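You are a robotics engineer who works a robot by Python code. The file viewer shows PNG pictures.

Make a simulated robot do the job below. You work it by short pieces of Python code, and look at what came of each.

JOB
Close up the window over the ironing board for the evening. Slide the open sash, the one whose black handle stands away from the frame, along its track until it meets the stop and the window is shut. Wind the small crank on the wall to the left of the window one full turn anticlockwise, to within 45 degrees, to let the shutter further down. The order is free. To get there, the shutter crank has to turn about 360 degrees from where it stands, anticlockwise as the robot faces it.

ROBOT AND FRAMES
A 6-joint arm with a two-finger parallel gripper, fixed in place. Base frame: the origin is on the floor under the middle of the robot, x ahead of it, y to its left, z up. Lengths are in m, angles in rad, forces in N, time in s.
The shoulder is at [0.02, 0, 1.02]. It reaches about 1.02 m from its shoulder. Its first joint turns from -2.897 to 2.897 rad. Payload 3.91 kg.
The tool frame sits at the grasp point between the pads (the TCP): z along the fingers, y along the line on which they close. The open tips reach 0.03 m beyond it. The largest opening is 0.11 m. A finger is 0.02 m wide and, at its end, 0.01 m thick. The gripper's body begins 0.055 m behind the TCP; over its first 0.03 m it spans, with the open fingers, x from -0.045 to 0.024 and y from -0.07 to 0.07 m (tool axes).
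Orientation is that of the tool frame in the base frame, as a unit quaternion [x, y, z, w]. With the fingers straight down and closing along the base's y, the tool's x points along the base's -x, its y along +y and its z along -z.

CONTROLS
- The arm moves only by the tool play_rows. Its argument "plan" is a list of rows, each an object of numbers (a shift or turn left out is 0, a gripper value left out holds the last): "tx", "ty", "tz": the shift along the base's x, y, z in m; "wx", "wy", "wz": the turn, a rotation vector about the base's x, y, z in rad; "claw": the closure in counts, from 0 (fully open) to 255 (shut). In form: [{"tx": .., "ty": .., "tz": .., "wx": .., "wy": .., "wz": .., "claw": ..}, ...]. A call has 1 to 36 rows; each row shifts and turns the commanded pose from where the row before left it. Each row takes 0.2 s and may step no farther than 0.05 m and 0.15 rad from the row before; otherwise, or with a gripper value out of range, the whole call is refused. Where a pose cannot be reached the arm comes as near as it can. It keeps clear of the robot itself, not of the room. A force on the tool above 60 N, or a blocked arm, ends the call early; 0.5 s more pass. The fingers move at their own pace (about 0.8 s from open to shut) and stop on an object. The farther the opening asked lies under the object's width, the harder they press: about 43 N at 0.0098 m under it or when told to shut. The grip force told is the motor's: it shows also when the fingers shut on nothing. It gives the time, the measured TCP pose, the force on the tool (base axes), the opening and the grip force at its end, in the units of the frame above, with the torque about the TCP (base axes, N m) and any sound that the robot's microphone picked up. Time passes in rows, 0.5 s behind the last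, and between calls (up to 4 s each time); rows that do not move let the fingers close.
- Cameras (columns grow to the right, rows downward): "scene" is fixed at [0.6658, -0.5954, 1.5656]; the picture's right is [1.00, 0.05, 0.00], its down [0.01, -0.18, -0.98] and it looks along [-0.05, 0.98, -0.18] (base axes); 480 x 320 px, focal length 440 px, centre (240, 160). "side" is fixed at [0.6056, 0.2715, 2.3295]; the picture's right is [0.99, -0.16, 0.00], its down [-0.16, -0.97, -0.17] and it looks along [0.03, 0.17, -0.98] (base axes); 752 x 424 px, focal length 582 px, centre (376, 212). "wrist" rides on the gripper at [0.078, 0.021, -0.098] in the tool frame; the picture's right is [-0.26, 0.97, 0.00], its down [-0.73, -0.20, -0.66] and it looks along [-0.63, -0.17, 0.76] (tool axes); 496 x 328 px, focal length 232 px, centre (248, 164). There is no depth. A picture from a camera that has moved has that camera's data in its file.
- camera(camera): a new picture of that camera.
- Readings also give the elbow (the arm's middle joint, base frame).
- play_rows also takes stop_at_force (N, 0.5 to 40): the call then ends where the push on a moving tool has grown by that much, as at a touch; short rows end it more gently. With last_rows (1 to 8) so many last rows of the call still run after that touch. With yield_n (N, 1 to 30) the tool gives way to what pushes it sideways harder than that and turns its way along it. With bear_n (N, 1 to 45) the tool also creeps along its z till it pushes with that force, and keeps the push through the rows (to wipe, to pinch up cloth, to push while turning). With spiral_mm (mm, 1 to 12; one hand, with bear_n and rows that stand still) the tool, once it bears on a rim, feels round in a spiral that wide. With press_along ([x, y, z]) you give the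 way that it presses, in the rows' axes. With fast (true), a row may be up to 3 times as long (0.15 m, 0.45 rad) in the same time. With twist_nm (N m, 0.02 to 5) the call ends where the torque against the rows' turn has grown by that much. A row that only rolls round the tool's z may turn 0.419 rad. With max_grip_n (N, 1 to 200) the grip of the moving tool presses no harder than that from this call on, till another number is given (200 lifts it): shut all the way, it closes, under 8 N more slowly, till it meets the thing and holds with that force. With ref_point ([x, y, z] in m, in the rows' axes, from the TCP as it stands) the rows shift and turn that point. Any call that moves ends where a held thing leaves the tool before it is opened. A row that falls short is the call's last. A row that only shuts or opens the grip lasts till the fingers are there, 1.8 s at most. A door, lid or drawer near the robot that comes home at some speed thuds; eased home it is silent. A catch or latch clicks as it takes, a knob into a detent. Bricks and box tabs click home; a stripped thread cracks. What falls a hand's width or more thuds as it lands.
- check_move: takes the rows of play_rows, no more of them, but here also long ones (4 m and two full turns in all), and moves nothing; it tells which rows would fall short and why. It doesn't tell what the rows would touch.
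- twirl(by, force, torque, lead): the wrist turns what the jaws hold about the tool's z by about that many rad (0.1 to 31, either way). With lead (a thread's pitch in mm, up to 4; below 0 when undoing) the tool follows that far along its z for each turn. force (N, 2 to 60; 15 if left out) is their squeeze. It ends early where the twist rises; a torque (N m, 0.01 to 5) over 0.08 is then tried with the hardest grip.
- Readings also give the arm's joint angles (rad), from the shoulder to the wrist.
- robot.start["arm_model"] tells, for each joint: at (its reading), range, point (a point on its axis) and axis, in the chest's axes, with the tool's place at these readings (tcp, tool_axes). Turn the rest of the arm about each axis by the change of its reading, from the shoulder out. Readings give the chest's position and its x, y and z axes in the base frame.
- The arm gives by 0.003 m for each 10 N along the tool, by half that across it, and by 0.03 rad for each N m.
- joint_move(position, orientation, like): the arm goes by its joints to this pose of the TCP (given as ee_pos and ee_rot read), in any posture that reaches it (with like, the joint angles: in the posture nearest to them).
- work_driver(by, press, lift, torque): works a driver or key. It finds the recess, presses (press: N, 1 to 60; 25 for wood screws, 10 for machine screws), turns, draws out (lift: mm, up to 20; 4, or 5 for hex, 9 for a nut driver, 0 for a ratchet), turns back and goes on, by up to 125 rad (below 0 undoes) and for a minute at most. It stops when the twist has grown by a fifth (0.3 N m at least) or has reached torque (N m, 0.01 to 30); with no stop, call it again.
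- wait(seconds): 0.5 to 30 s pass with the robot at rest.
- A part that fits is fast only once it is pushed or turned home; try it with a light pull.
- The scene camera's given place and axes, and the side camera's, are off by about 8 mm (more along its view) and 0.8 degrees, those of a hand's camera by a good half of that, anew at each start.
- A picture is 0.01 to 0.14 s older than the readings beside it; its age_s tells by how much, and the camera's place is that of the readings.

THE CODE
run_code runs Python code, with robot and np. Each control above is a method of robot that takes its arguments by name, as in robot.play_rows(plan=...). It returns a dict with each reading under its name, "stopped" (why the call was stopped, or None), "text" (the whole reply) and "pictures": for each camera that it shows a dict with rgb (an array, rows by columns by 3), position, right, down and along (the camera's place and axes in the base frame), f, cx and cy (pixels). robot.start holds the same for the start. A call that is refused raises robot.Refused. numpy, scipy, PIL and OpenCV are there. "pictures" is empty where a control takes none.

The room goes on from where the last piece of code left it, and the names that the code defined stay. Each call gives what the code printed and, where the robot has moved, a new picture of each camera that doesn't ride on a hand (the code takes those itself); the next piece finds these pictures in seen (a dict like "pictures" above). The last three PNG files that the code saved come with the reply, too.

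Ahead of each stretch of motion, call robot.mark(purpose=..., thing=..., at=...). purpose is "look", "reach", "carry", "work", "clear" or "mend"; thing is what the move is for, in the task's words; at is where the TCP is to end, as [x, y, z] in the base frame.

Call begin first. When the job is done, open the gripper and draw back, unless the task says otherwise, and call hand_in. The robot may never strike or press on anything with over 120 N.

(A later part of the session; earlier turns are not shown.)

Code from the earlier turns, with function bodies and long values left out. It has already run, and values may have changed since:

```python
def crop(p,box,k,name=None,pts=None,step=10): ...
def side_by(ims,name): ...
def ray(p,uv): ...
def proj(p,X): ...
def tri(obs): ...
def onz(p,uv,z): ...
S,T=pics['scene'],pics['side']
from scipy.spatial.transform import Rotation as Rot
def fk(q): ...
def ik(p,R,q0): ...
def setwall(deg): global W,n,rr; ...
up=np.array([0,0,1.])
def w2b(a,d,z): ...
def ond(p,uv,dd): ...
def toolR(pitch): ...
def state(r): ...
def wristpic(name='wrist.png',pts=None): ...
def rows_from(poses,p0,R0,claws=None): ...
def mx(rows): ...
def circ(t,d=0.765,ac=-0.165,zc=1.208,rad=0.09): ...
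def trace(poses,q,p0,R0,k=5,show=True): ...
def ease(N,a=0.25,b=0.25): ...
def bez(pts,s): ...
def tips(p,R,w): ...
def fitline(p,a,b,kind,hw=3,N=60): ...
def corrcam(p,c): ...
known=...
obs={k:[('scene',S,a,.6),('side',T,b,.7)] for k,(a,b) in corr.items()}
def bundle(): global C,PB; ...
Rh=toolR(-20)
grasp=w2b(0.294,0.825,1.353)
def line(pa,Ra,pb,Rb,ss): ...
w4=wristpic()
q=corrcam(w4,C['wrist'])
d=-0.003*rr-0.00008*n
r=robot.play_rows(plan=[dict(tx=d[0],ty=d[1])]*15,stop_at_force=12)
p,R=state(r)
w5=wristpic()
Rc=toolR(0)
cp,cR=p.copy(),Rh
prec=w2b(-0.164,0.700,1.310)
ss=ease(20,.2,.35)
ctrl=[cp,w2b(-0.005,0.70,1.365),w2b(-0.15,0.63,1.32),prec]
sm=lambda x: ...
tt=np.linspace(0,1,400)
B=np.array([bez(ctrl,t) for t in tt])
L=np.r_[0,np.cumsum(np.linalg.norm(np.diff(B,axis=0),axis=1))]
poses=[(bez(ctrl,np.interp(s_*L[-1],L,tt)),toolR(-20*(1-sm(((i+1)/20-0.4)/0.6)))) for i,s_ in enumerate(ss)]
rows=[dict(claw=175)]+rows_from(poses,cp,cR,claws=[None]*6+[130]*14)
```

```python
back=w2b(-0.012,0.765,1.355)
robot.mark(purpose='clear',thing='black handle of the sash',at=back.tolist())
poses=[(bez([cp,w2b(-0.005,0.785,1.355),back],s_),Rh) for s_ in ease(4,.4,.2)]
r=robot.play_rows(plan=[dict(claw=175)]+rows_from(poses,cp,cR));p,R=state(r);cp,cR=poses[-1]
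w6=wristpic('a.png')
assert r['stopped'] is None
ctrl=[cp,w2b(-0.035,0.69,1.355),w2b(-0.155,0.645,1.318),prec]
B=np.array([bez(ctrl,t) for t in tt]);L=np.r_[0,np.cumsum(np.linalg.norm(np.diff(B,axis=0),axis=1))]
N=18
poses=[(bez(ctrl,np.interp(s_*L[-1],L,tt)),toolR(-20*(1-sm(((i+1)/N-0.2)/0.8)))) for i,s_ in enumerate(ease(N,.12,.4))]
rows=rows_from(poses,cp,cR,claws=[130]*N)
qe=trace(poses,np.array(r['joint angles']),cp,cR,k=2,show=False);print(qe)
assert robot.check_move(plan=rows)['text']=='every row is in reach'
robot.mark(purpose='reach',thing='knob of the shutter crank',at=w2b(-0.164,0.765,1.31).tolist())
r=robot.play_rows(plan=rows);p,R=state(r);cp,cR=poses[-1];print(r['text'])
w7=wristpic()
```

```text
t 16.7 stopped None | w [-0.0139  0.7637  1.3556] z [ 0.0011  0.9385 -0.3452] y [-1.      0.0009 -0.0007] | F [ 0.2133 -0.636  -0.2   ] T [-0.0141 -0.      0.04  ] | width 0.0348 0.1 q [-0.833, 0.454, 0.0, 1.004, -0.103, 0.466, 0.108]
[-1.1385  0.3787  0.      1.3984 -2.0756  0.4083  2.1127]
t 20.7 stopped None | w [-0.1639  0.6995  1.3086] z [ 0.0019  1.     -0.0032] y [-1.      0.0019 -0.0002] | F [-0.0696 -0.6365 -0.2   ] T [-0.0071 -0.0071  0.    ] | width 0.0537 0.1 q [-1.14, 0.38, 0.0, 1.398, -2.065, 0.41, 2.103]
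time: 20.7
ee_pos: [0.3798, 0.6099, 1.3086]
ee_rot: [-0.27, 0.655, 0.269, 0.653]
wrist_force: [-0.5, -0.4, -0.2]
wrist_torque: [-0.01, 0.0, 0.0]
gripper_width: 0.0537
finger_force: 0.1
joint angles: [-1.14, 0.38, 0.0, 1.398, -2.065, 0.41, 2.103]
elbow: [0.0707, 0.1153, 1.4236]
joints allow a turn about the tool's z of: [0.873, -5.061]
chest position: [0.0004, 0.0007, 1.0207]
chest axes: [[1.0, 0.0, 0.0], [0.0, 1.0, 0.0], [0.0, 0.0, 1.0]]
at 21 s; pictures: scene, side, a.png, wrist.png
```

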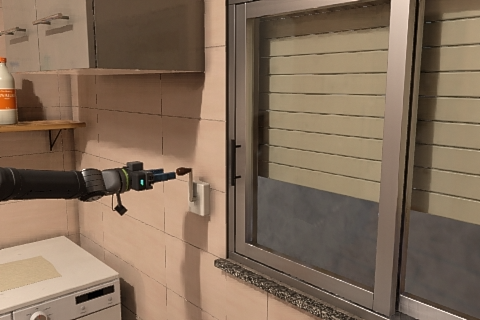

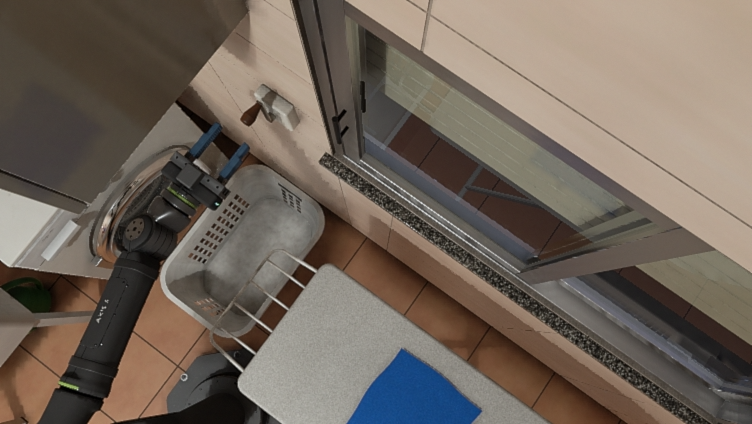

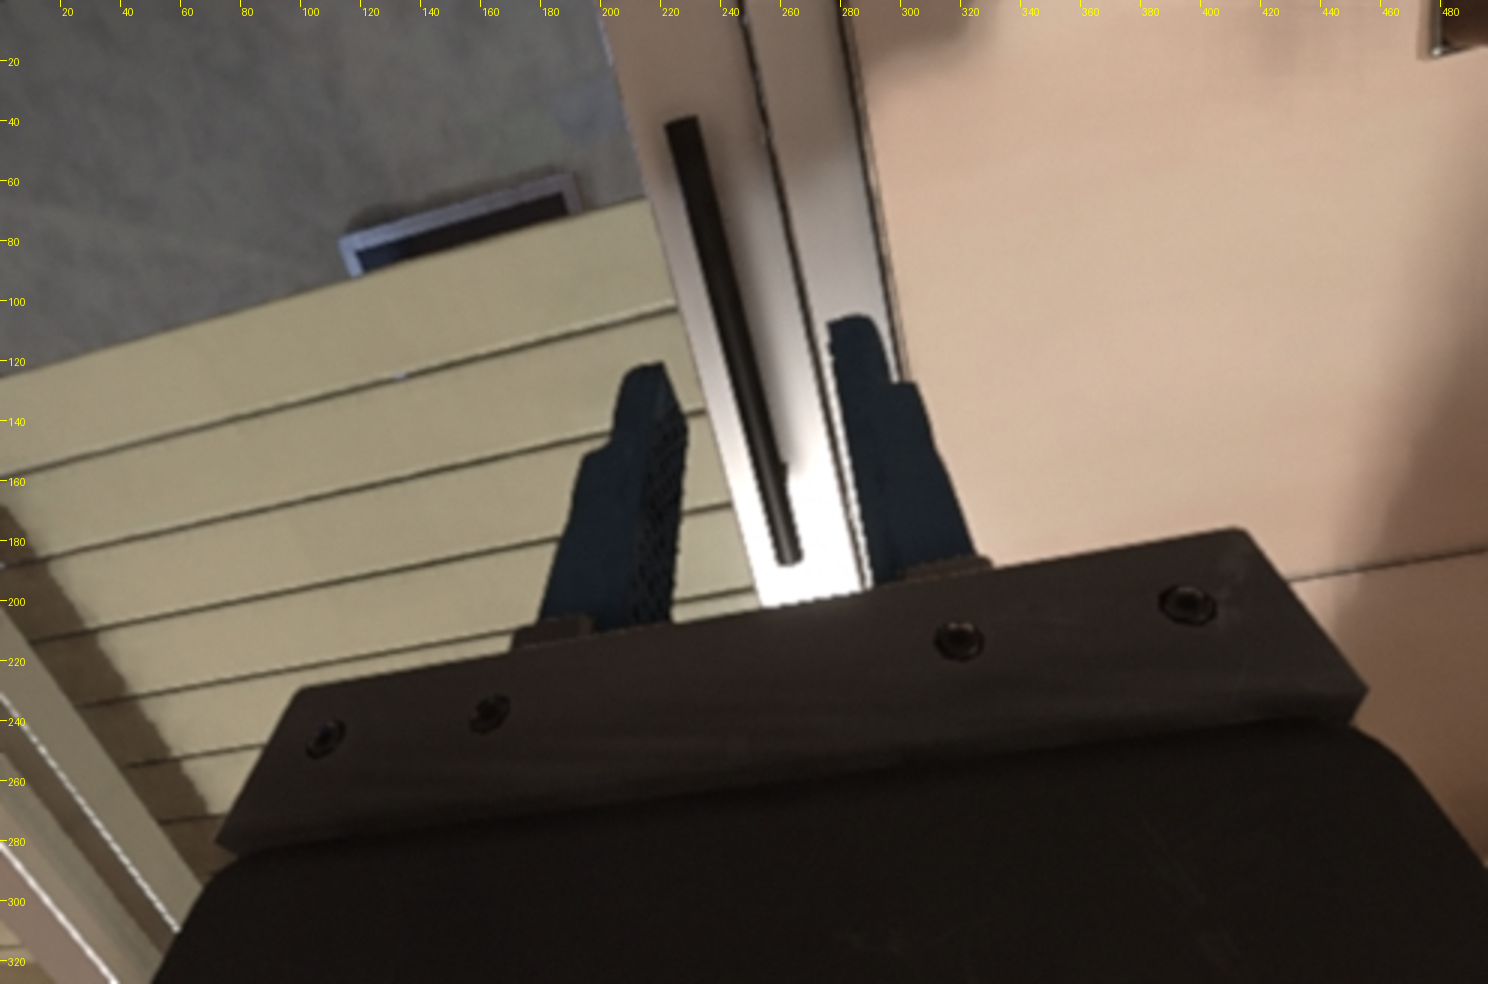

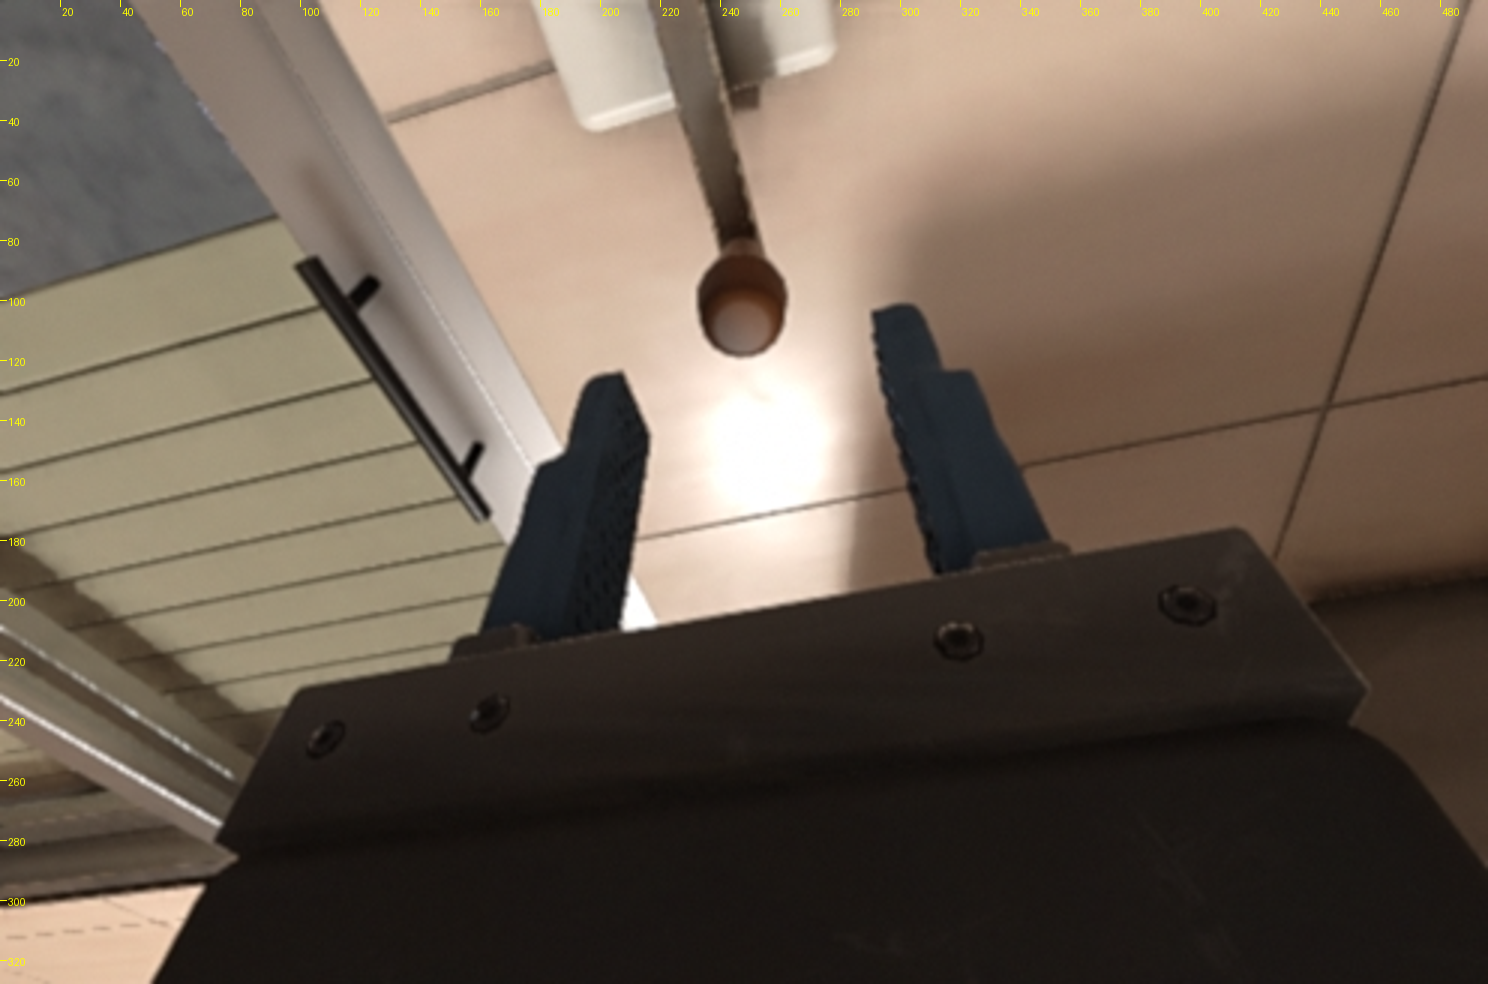

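```python
r7=r;p7,R7=p,R;S7,T7=seen['scene'],seen['side']
def avg(cam,k=8):
    ps=[robot.camera(camera=cam)['pictures'][cam] for _ in range(k)]
    q=dict(ps[0]);q['rgb']=np.mean([x['rgb'] for x in ps],0).astype(np.uint8);return q
S7,T7=avg('scene',4),avg('side',4)
tp7=tips(p7,R7,r7['gripper_width'])
ks=['knob_tip','knob_base','hub','box_tr_front','box_tr_back','box_br_front','box_br_back']
X=[PB[k] for k in ks]+tp7
crop(T7,(195,75,310,165),11,'a.png',pts=[proj(corrcam(T7,C['side']),x) for x in X])
crop(S7,(145,155,220,225),15,'b.png',pts=[proj(corrcam(S7,C['scene']),x) for x in X])
crop(w7,(170,0,320,135),8,'c.png',pts=[proj(corrcam(w7,C['wrist']),x) for x in X])
```

```text
at 21 s; pictures: a.png, b.png, c.png
```

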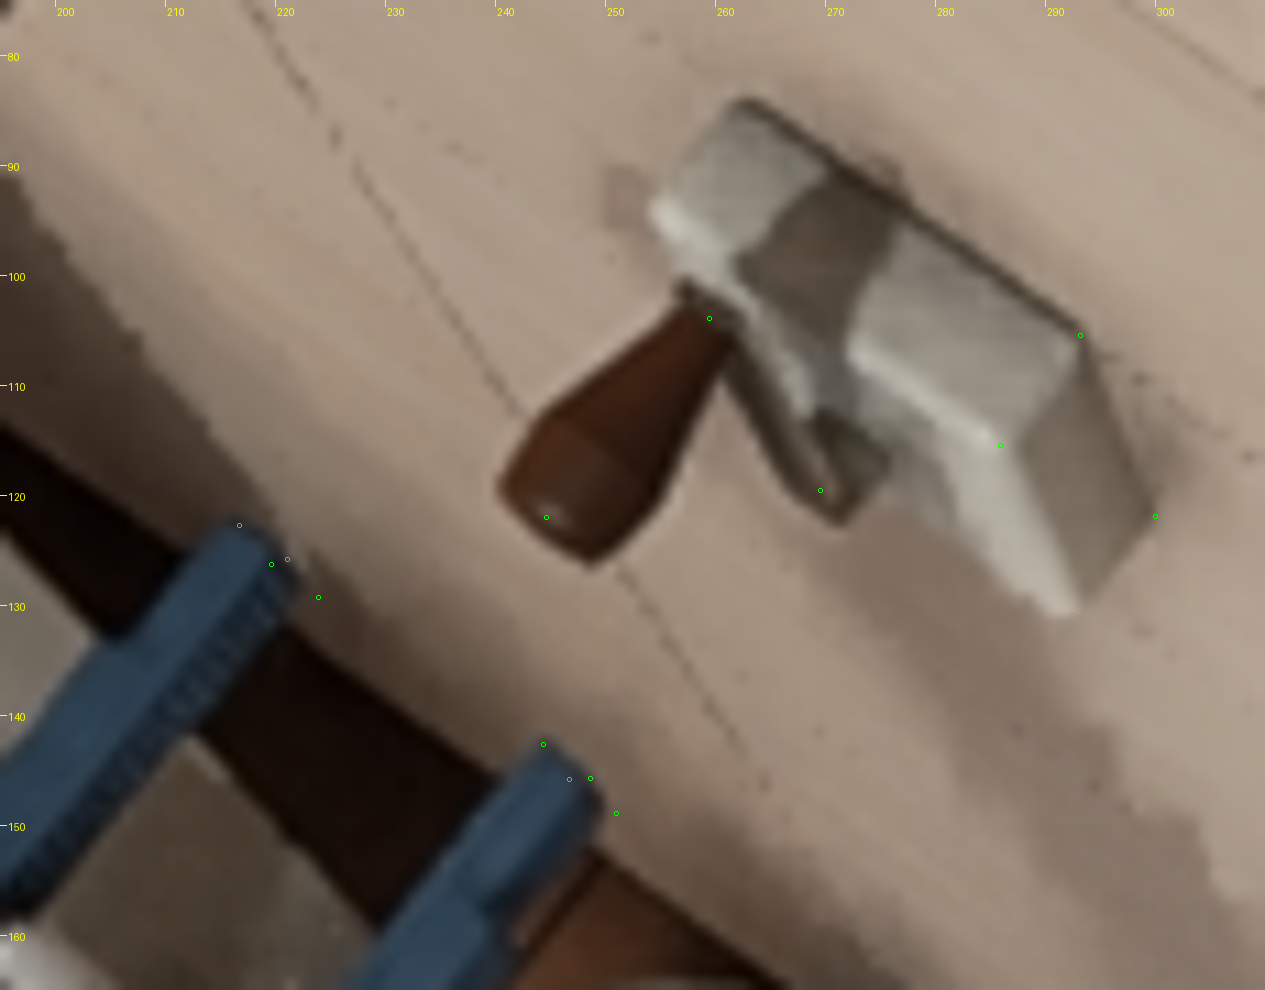

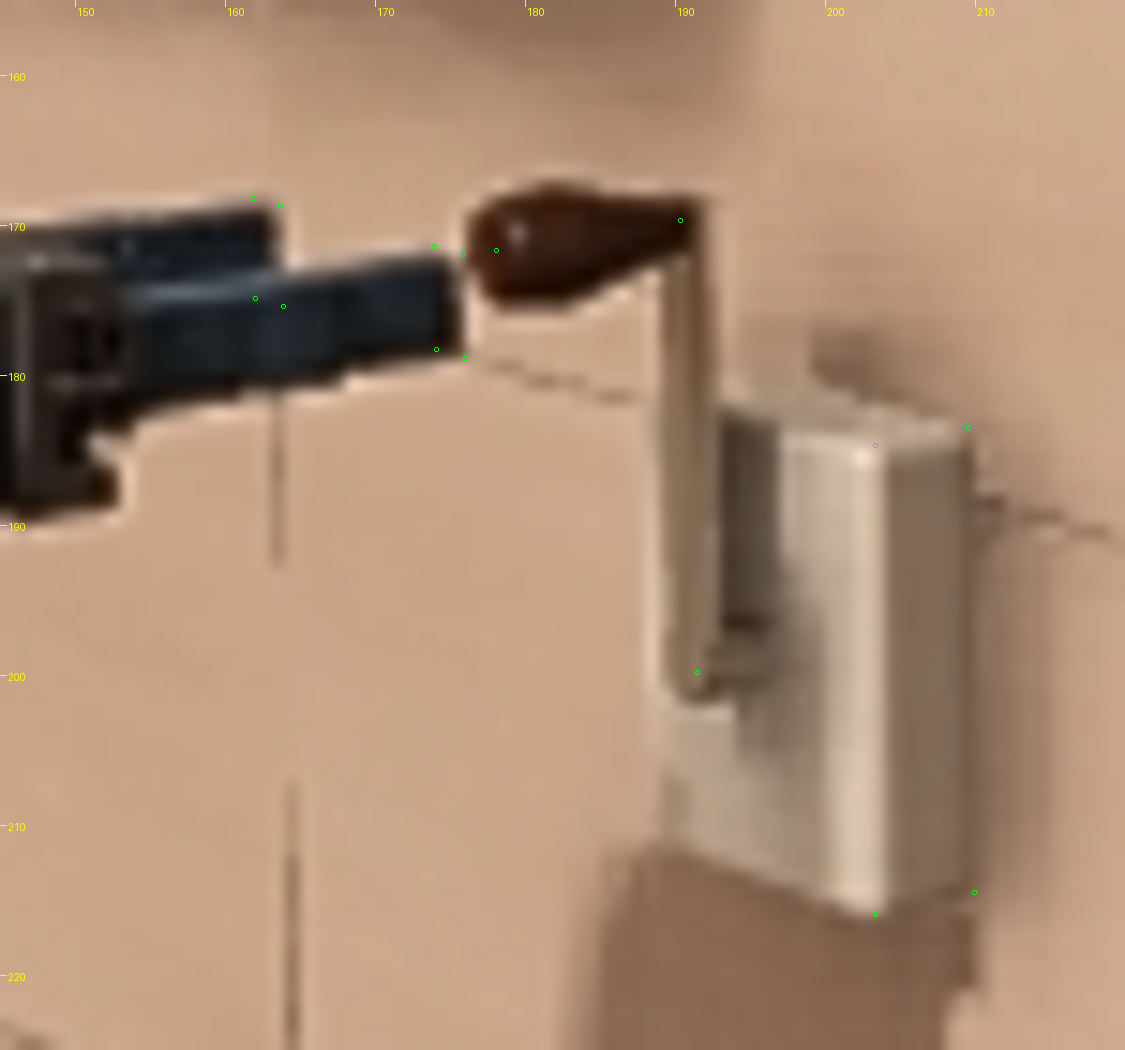

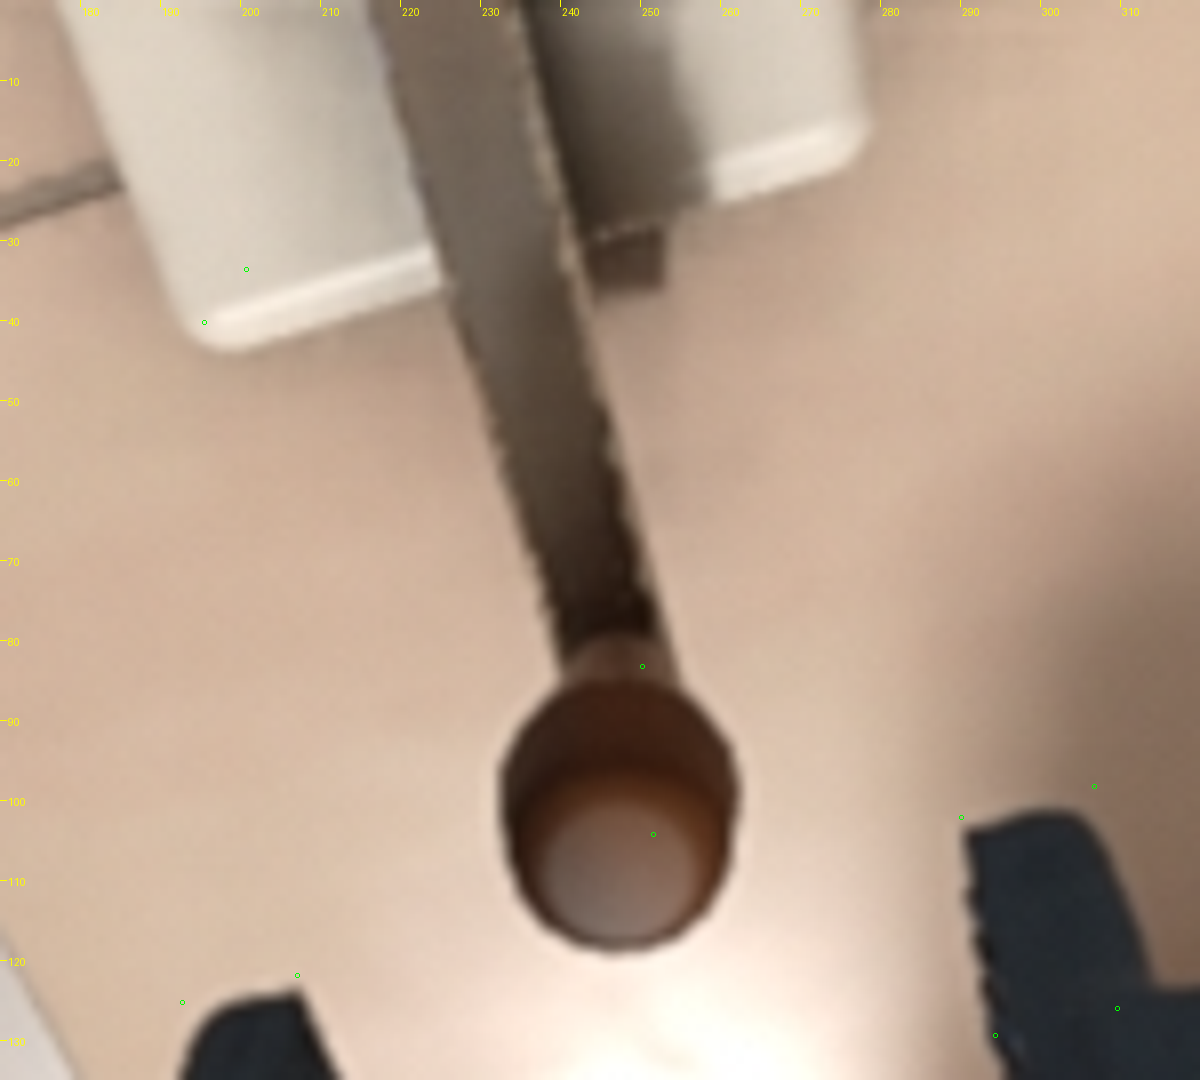

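```python
obs['knob_tip']=[('scene',S,(177.7,171.9),.5),('side',T,(244.0,123.2),.6),('wrist',w7,(247.2,108.5),.7)]
obs['knob_base']=[('scene',S,(190,170.2),.5),('side',T,(259.3,104.3),.6),('wrist',w7,(247.3,86),1)]
obs['knob_mid']=[('scene',S,(181.3,171.4),.6),('side',T,(249.5,116.5),.8),('wrist',w7,(247.3,100),.8)]
obs['box_tr_front']=[('scene',S,(203.5,184.7),.6),('side',T,(286,115.5),.7),('wrist',w7,(195,44),1.5)]
obs['box_tl_front']=[('side',T,(253.6,93.5),.7),('wrist',w7,(279,19.5),1.5),('scene',S,(188,181.3),1.5)]
obs['h_bot_c']=[('wrist',w7,(102,87),1),('wrist',w6,(226.8,40.3),1),('wrist',w5,(223.5,26.8),1)]
obs['h_top_c']=[('wrist',w7,(161,172.5),1),('wrist',w6,(263.5,186.8),1)]
known+=[('side',T7,(tp7[2]+tp7[3])/2,(246.6,143.8),.7),('side',T7,(tp7[6]+tp7[7])/2,(218.6,123.7),.7),
('scene',S7,(tp7[1]+tp7[3])/2,(175.6,175.4),.5),('wrist',w7,tp7[0],(207.5,123.5),1),('wrist',w7,tp7[4],(290.5,103.7),1)]
ang,sd=bundle()
for k in PB: print(k,W@PB[k],sd[k])
q=corrcam(w7,C['wrist']);dk=(W@PB['knob_base'])[1]
for uv in [(225,2),(233.5,35),(240,60),(245.5,78)]: print(W@ond(q,uv,dk))
q=corrcam(S,C['scene']);print('hub',W@ond(q,(191,199.5),dk+.002),W@ond(q,(194,198.8),dk+.012))
```

```text
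{'scene': array([ 0.0021,  0.0065, -0.0041,  0.0137, -0.0015, -0.005 ]), 'side': array([ 0.001 , -0.0024,  0.0008, -0.0025, -0.0008, -0.0022]), 'wrist': array([-0.0023,  0.0012, -0.0042, -0.0007,  0.0003, -0.0011])} cost 18.339347904250204 angle 44.982782944806615 0.15240459868274348
line res [ 0.4 -0.2 -0.6  0.1 -0.3 -0.2 -0.3 -0.7  0.2  0.5  0.1 -0.1  0.1  0.1
 -0.   1.7 -3.2  0. ]
knob_tip [-0.1607  0.7586  1.3101] [0.001  0.0009 0.0008]
knob_base [-0.1605  0.803   1.3104] [0.0011 0.0011 0.001 ]
hub [-0.1607  0.8066  1.2178] [0.0016 0.002  0.0023]
box_tr_front [-0.1224  0.823   1.2695] [0.0012 0.0013 0.0012]
box_tr_back [-0.1232  0.8469  1.2689] [0.0013 0.0019 0.0023]
box_br_front [-0.1234  0.8226  1.1724] [0.0014 0.0021 0.0024]
box_br_back [-0.1226  0.847   1.1724] [0.0014 0.0021 0.0024]
h_top [0.2941 0.8388 1.4124] [0.0011 0.0011 0.0011]
h_bot [0.2938 0.8369 1.2849] [0.0012 0.0012 0.0009]
post_top_base [0.294  0.8659 1.393 ] [0.0012 0.0014 0.0016]
post_bot_base [0.2938 0.8655 1.3056] [0.0015 0.0015 0.0017]
sill_front [-0.0705  0.8217  1.0484] [0.0014 0.0023 0.0026]
sill_back [-0.0709  0.8483  1.0483] [0.0015 0.0024 0.0026]
frame_in [-0.0291  0.8618  1.073 ] [0.0015 0.0023 0.0025]
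frame_in_back [-0.0273  0.9341  1.0739] [0.0015 0.0024 0.0027]
cloth1 [0.3357 0.5929 0.8704] [0.003  0.0023 0.0063]
cloth2 [0.5739 0.5849 0.873 ] [0.0036 0.0028 0.0067]
knob_mid [-0.1606  0.7734  1.3101] [0.0013 0.0012 0.001 ]
box_tl_front [-0.1984  0.8212  1.27  ] [0.0013 0.0014 0.0012]
h_bot_c [-0.0063  0.8378  1.2857] [0.0019 0.0014 0.0007]
h_top_c [-0.0063  0.8376  1.4127] [0.0037 0.0024 0.0023]
[-0.1605  0.803   1.2459]
[-0.1602  0.803   1.268 ]
[-0.16    0.803   1.2873]
[-0.1605  0.803   1.3032]
hub [-0.1609  0.805   1.219 ] [-0.1592  0.815   1.2198]
at 21 s; pictures: none, as the robot has not moved
```

```python
gk=w2b(-0.1606,0.764,1.3102)
robot.mark(purpose='reach',thing='knob of the shutter crank',at=gk.tolist())
off=p7-cp;print(W@off)
poses=line(cp,cR,gk-0.5*off,Rc,ease(6,.3,.5))
r=robot.play_rows(plan=rows_from(poses,cp,cR));p,R=state(r);cp,cR=poses[-1]
w8=wristpic('a.png')
if r['stopped'] is None and np.linalg.norm(r['wrist_force'])<5 and np.linalg.norm(p-gk)<0.003:
    r=robot.play_rows(plan=[dict(claw=255)],max_grip_n=30);p,R=state(r);print(r['text'])
w9=wristpic()
```

```text
[ 0.0001 -0.0005 -0.0014]
t 22.1 stopped None | w [-0.1617  0.7647  1.3097] z [ 0.     1.    -0.005] y [-1.     0.    -0.001] | F [ 0.0713 -0.3534 -1.4   ] T [-0.0141 -0.      0.01  ] | width 0.0537 0.0 q [-1.096, 0.518, 0.0, 1.199, -1.984, 0.344, 2.007]
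t 23.7 stopped None | w [-0.1618  0.7647  1.3098] z [ 0.0019  1.     -0.0032] y [-1.      0.0019 -0.0002] | F [-0.7759 -1.062   0.1   ] T [-0.0141 -0.     -0.03  ] | width 0.025 26.7 q [-1.096, 0.518, 0.0, 1.199, -1.984, 0.344, 2.007]
time: 23.7
ee_pos: [0.4275, 0.6544, 1.3098]
ee_rot: [-0.27, 0.655, 0.269, 0.653]
wrist_force: [-1.3, -0.2, 0.1]
mean force: [-0.04, 0.11, -0.12]
wrist_torque: [-0.01, 0.01, -0.03]
gripper_width: 0.025
finger_force: 26.7
joint angles: [-1.096, 0.518, 0.0, 1.199, -1.984, 0.344, 2.007]
elbow: [0.104, 0.161, 1.4014]
joints allow a turn about the tool's z of: [1.047, -5.061]
chest position: [0.0004, 0.0007, 1.0207]
chest axes: [[1.0, 0.0, 0.0], [0.0, 1.0, 0.0], [0.0, 0.0, 1.0]]
at 24 s; pictures: scene, side, a.png, wrist.png
```

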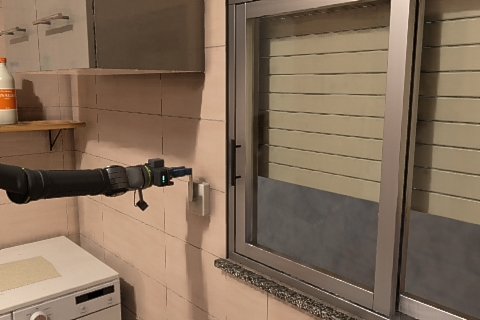

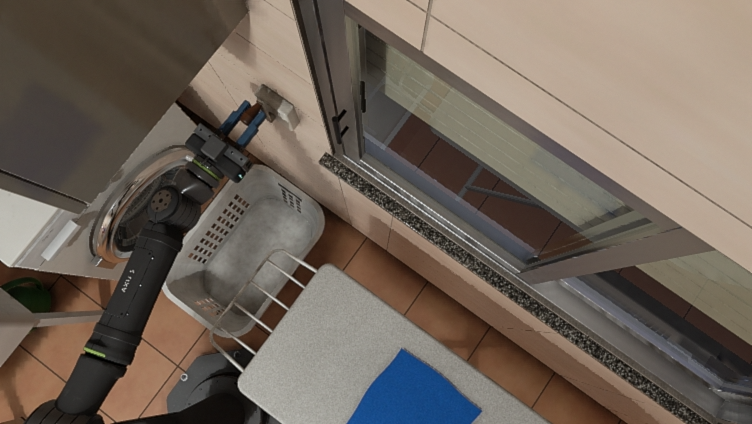

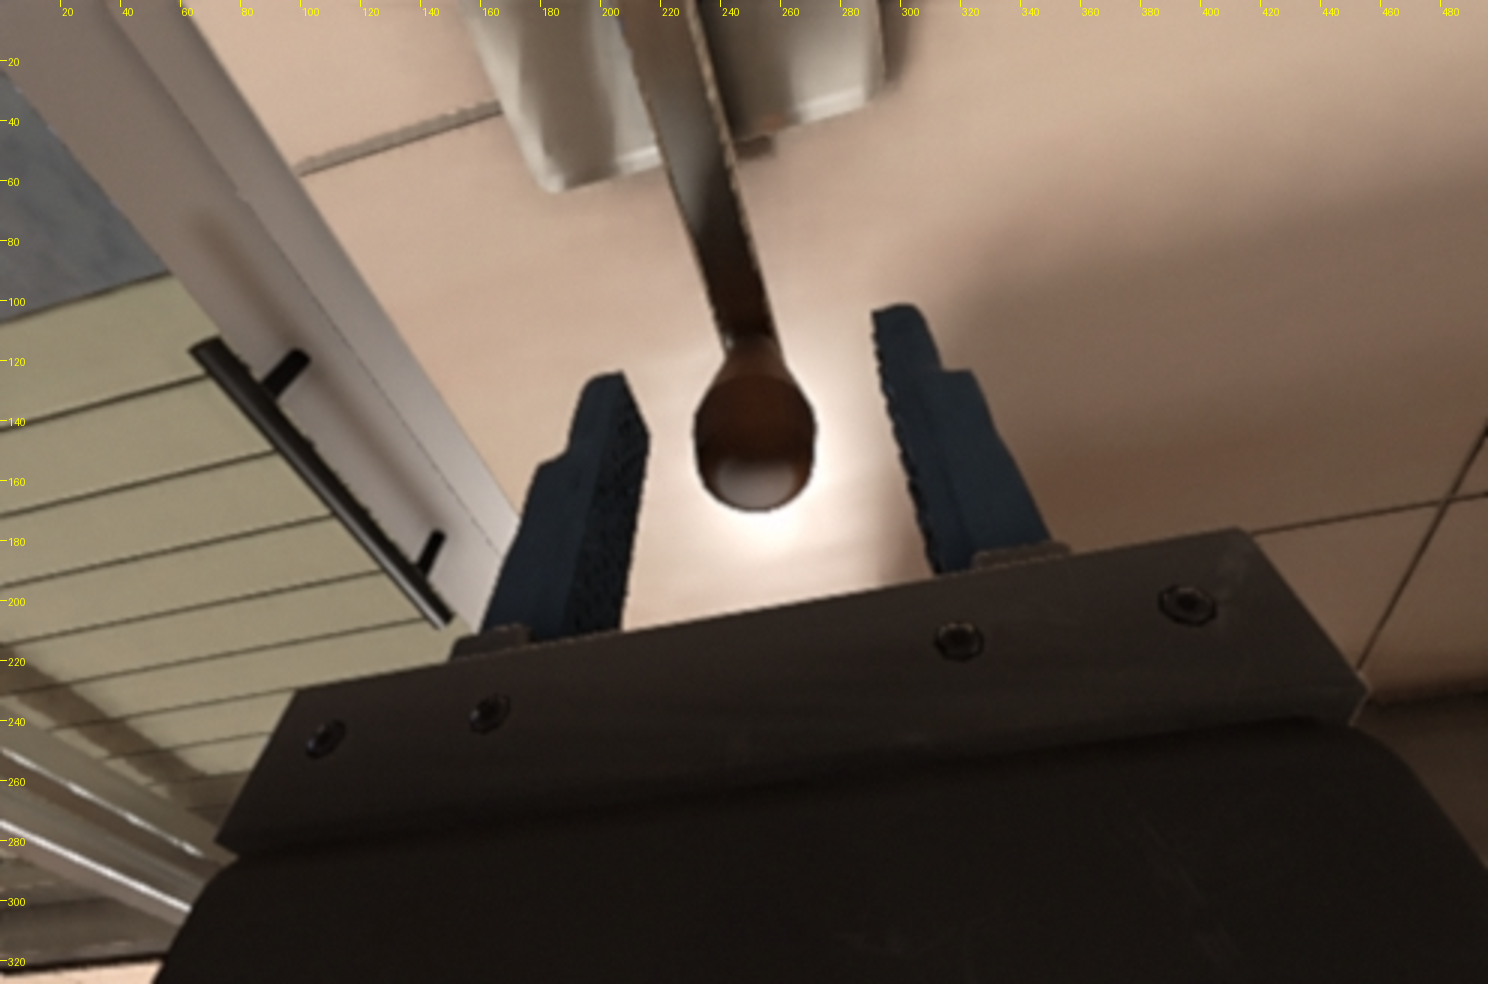

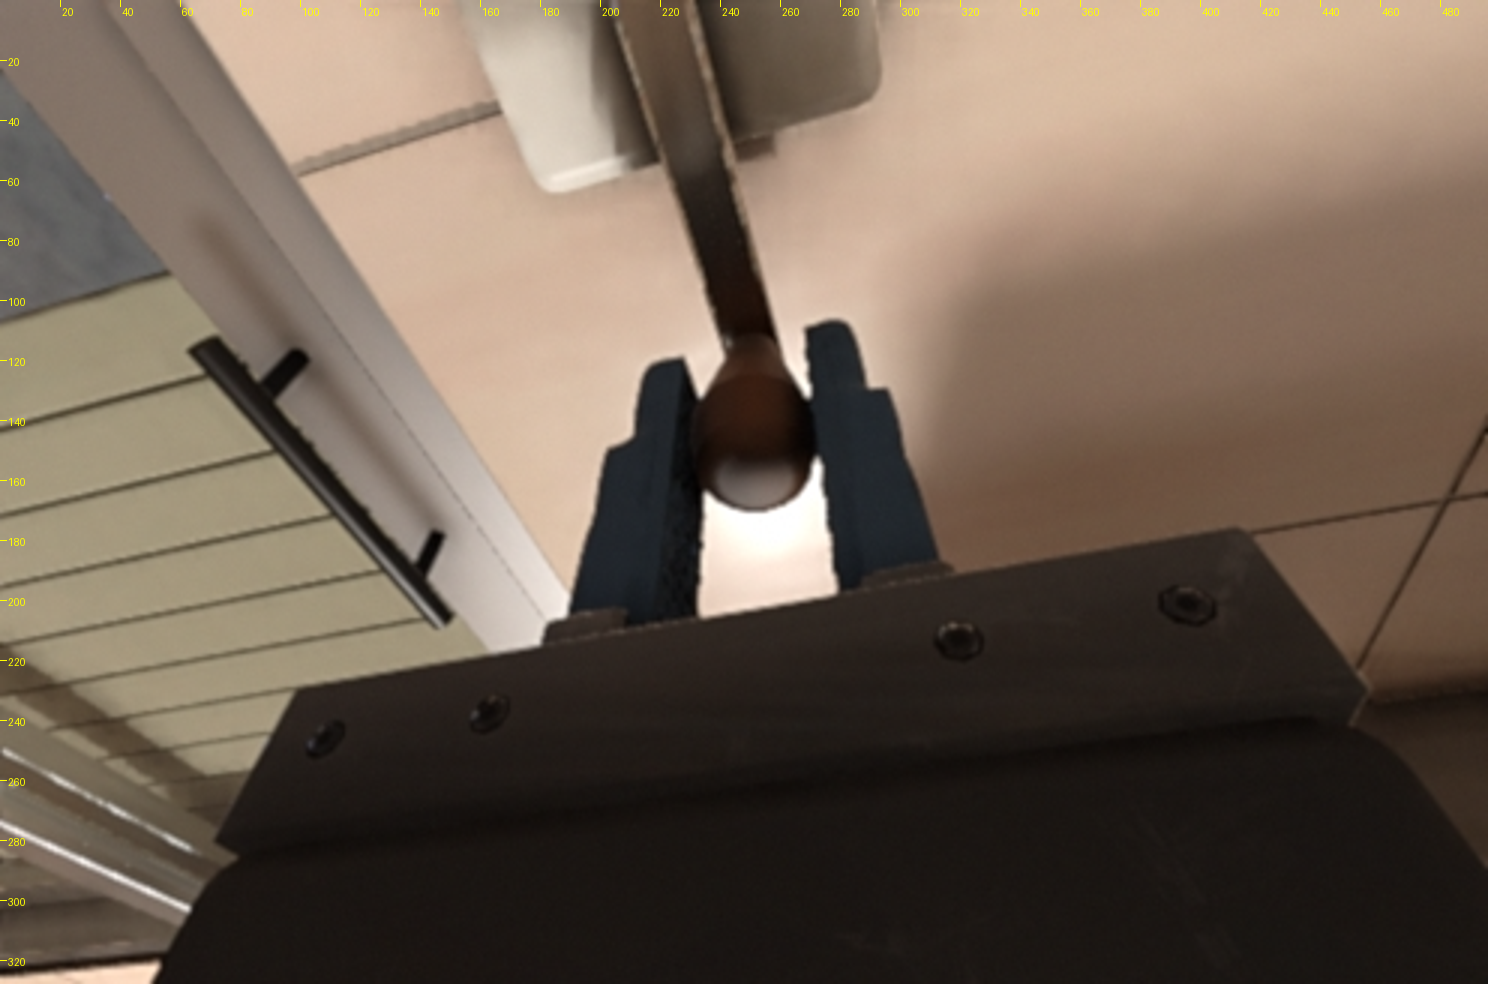

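```python
top=cp.copy();RAD=0.090
def cpos(t): return top+RAD*(-np.sin(t)*rr+(np.cos(t)-1)*up)
full=[(cpos(t),Rc) for t in np.linspace(0,2*np.pi,37)[1:]]
c=robot.check_move(plan=rows_from(full,cp,cR))['text'];print(c)
assert c=='every row is in reach'
poses=[(cpos(t),Rc) for t in ease(11,.3,.15)*np.pi/2]
robot.mark(purpose='work',thing='shutter crank',at=poses[-1][0].tolist())
r=robot.play_rows(plan=rows_from(poses,cp,cR));p,R=state(r);cp,cR=poses[-1];print(W@cp);print(r['text'])
w10=wristpic()
```

```text
every row is in reach
t 26.3 stopped None | w [-0.25    0.7644  1.224 ] z [0.0006 1.     0.0005] y [-1.      0.0006 -0.0063] | F [ 1.416  -0.9875  3.7   ] T [ 0.0641 -0.2615 -0.03  ] | width 0.0251 26.4 q [-1.237, 0.658, 0.0, 1.215, -2.117, 0.541, 2.18]
[-0.2506  0.7642  1.2209]
time: 26.3
ee_pos: [0.365, 0.7166, 1.224]
ee_rot: [-0.272, 0.653, 0.268, 0.655]
wrist_force: [0.3, -1.7, 3.7]
wrist_torque: [-0.14, -0.23, -0.03]
gripper_width: 0.0251
finger_force: 26.4
joint angles: [-1.237, 0.658, 0.0, 1.215, -2.117, 0.541, 2.18]
elbow: [0.0959, 0.2208, 1.3711]
joints allow a turn about the tool's z of: [0.698, -5.061]
chest position: [0.0003, 0.0006, 1.0207]
chest axes: [[1.0, 0.0, 0.0001], [0.0, 1.0, 0.0001], [-0.0001, -0.0001, 1.0]]
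at 26 s; pictures: scene, side, wrist.png
```

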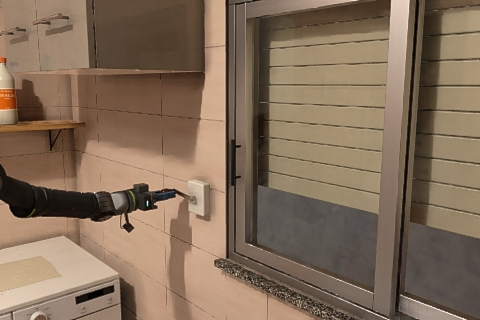

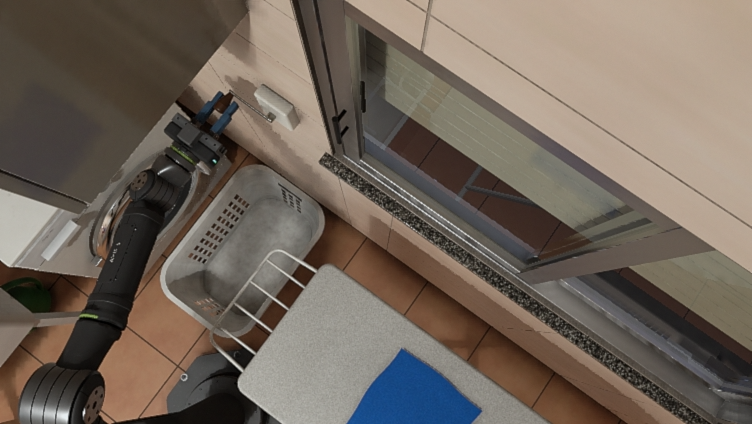

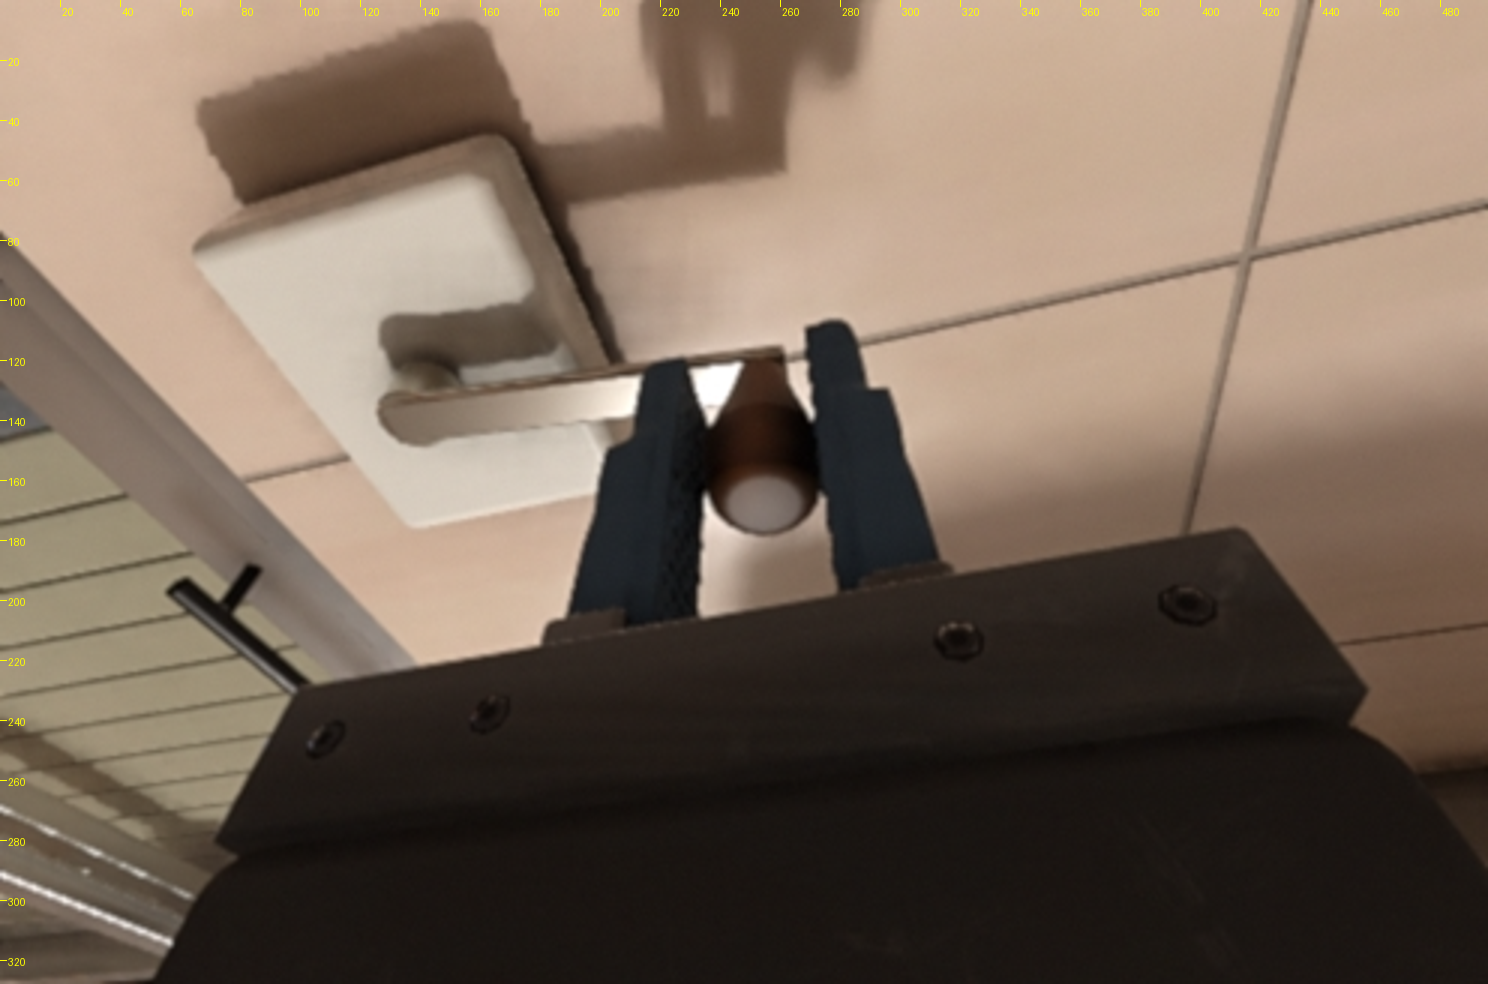

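```python
p10,R10=p,R
q=corrcam(w10,C['wrist']);q9=corrcam(w9,C['wrist'])
hub=W@ond(q,(137.3,139.7),0.803);kn=W@ond(q,(255,167.3),0.7586);kn9=W@ond(q9,(251.5,159.3),0.7586)
print(hub,kn,kn9,W@p10)
hubc=w2b(-0.1606,0.764,1.2203)
phi=np.arctan2(-(kn[0]-(W@hubc)[0]),kn[2]-(W@hubc)[2]);print(np.degrees(phi))
rest=2*np.pi-phi
def about(t):
    Q=Rot.from_rotvec(-n*t).as_matrix();return hubc+Q@(cp-hubc),Q@cR
poses=[about(t) for t in ease(36,.08,.1)*(rest-np.radians(1))]
rows=rows_from(poses,cp,cR);print(mx(rows))
qe=trace(poses[2::3],np.array(r['joint angles']),cp,cR,k=3)
print(robot.check_move(plan=rows)['text'])
```

```text
[-0.1647  0.803   1.218 ] [-0.2509  0.7586  1.2275] [-0.1614  0.7586  1.3088] [-0.25    0.7644  1.224 ]
85.41145080844504
(np.float64(0.013101425561536335), np.float64(0.14564774856962212))
[-0.2484  0.7642  1.2006] [-1.2327  0.6768  0.      1.2447 -2.1901  0.5623  2.0434] 0.0
[-0.2318  0.7642  1.1653] [-1.2077  0.7     0.      1.3044 -2.3203  0.5969  1.7505] 0.0
[-0.2019  0.7642  1.1403] [-1.161   0.7069  0.      1.3653 -2.452   0.6177  1.4482] 0.0
[-0.1641  0.7642  1.1303] [-1.0998  0.6949  0.      1.4162 -2.5752  0.618   1.125 ] 0.0
[-0.1257  0.7642  1.1373] [-1.0349  0.6645  0.      1.4477 -2.6796  0.5916  0.7742] 0.0
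[-0.0939  0.7642  1.1599] [-0.9793  0.6205  0.      1.454  -2.7519  0.5373  0.3901] 0.0
[-0.0746  0.7642  1.1938] [-0.945   0.5718  0.      1.4337 -2.7729  0.4619 -0.0407] 0.0
[-0.0714  0.7642  1.2327] [-0.9393  0.5292  0.      1.3908 -2.7115  0.381  -0.5472] 0.0
[-0.085   0.7642  1.2693] [-0.9636  0.5017  0.      1.3332 -2.533   0.3185 -1.1662] 0.0
[-0.1129  0.7642  1.2966] [-1.0125  0.495   0.      1.2715 -2.2661  0.3    -1.8714] 0.0
[-0.1493  0.7642  1.3096] [-1.0749  0.5091  0.      1.2175 -2.0482  0.3293 -2.5219] 0.0
[-0.1656  0.7642  1.3102] [-1.1022  0.5204  0.      1.1995 -1.9938  0.3507 -2.7573] 0.0
every row is in reach
at 26 s; pictures: scene, side
```

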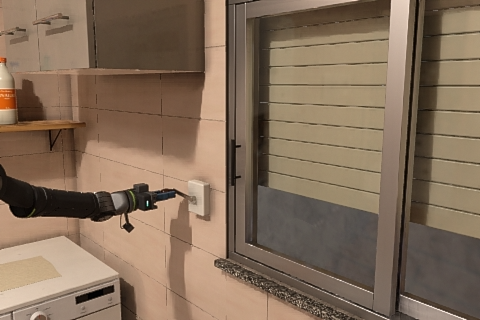

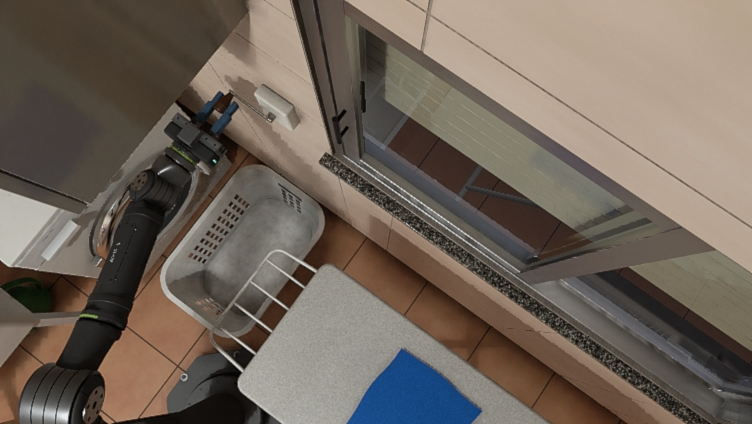

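```python
X=[w2b(-0.1606+0.008*np.cos(t),0.803,1.2203+0.008*np.sin(t)) for t in np.linspace(0,2*np.pi,13)]+[w2b(-0.1606+sa*0.04,d,1.2203+sz*0.05) for sa in(-1,1) for sz in (-1,1) for d in (0.822,0.847)]+[PB['h_bot_c'],w2b(-0.1606,0.803,1.2203)]
crop(w10,(45,35,295,215),6,'a.png',pts=[proj(q,x) for x in X])
side_by([crop(seen['side'],(195,70,310,150),8,pts=[proj(corrcam(T,C['side']),x) for x in X]),crop(seen['scene'],(150,165,220,225),10,pts=[proj(corrcam(S,C['scene']),x) for x in X])],'b.png')
```

```text
at 26 s; pictures: a.png, b.png
```

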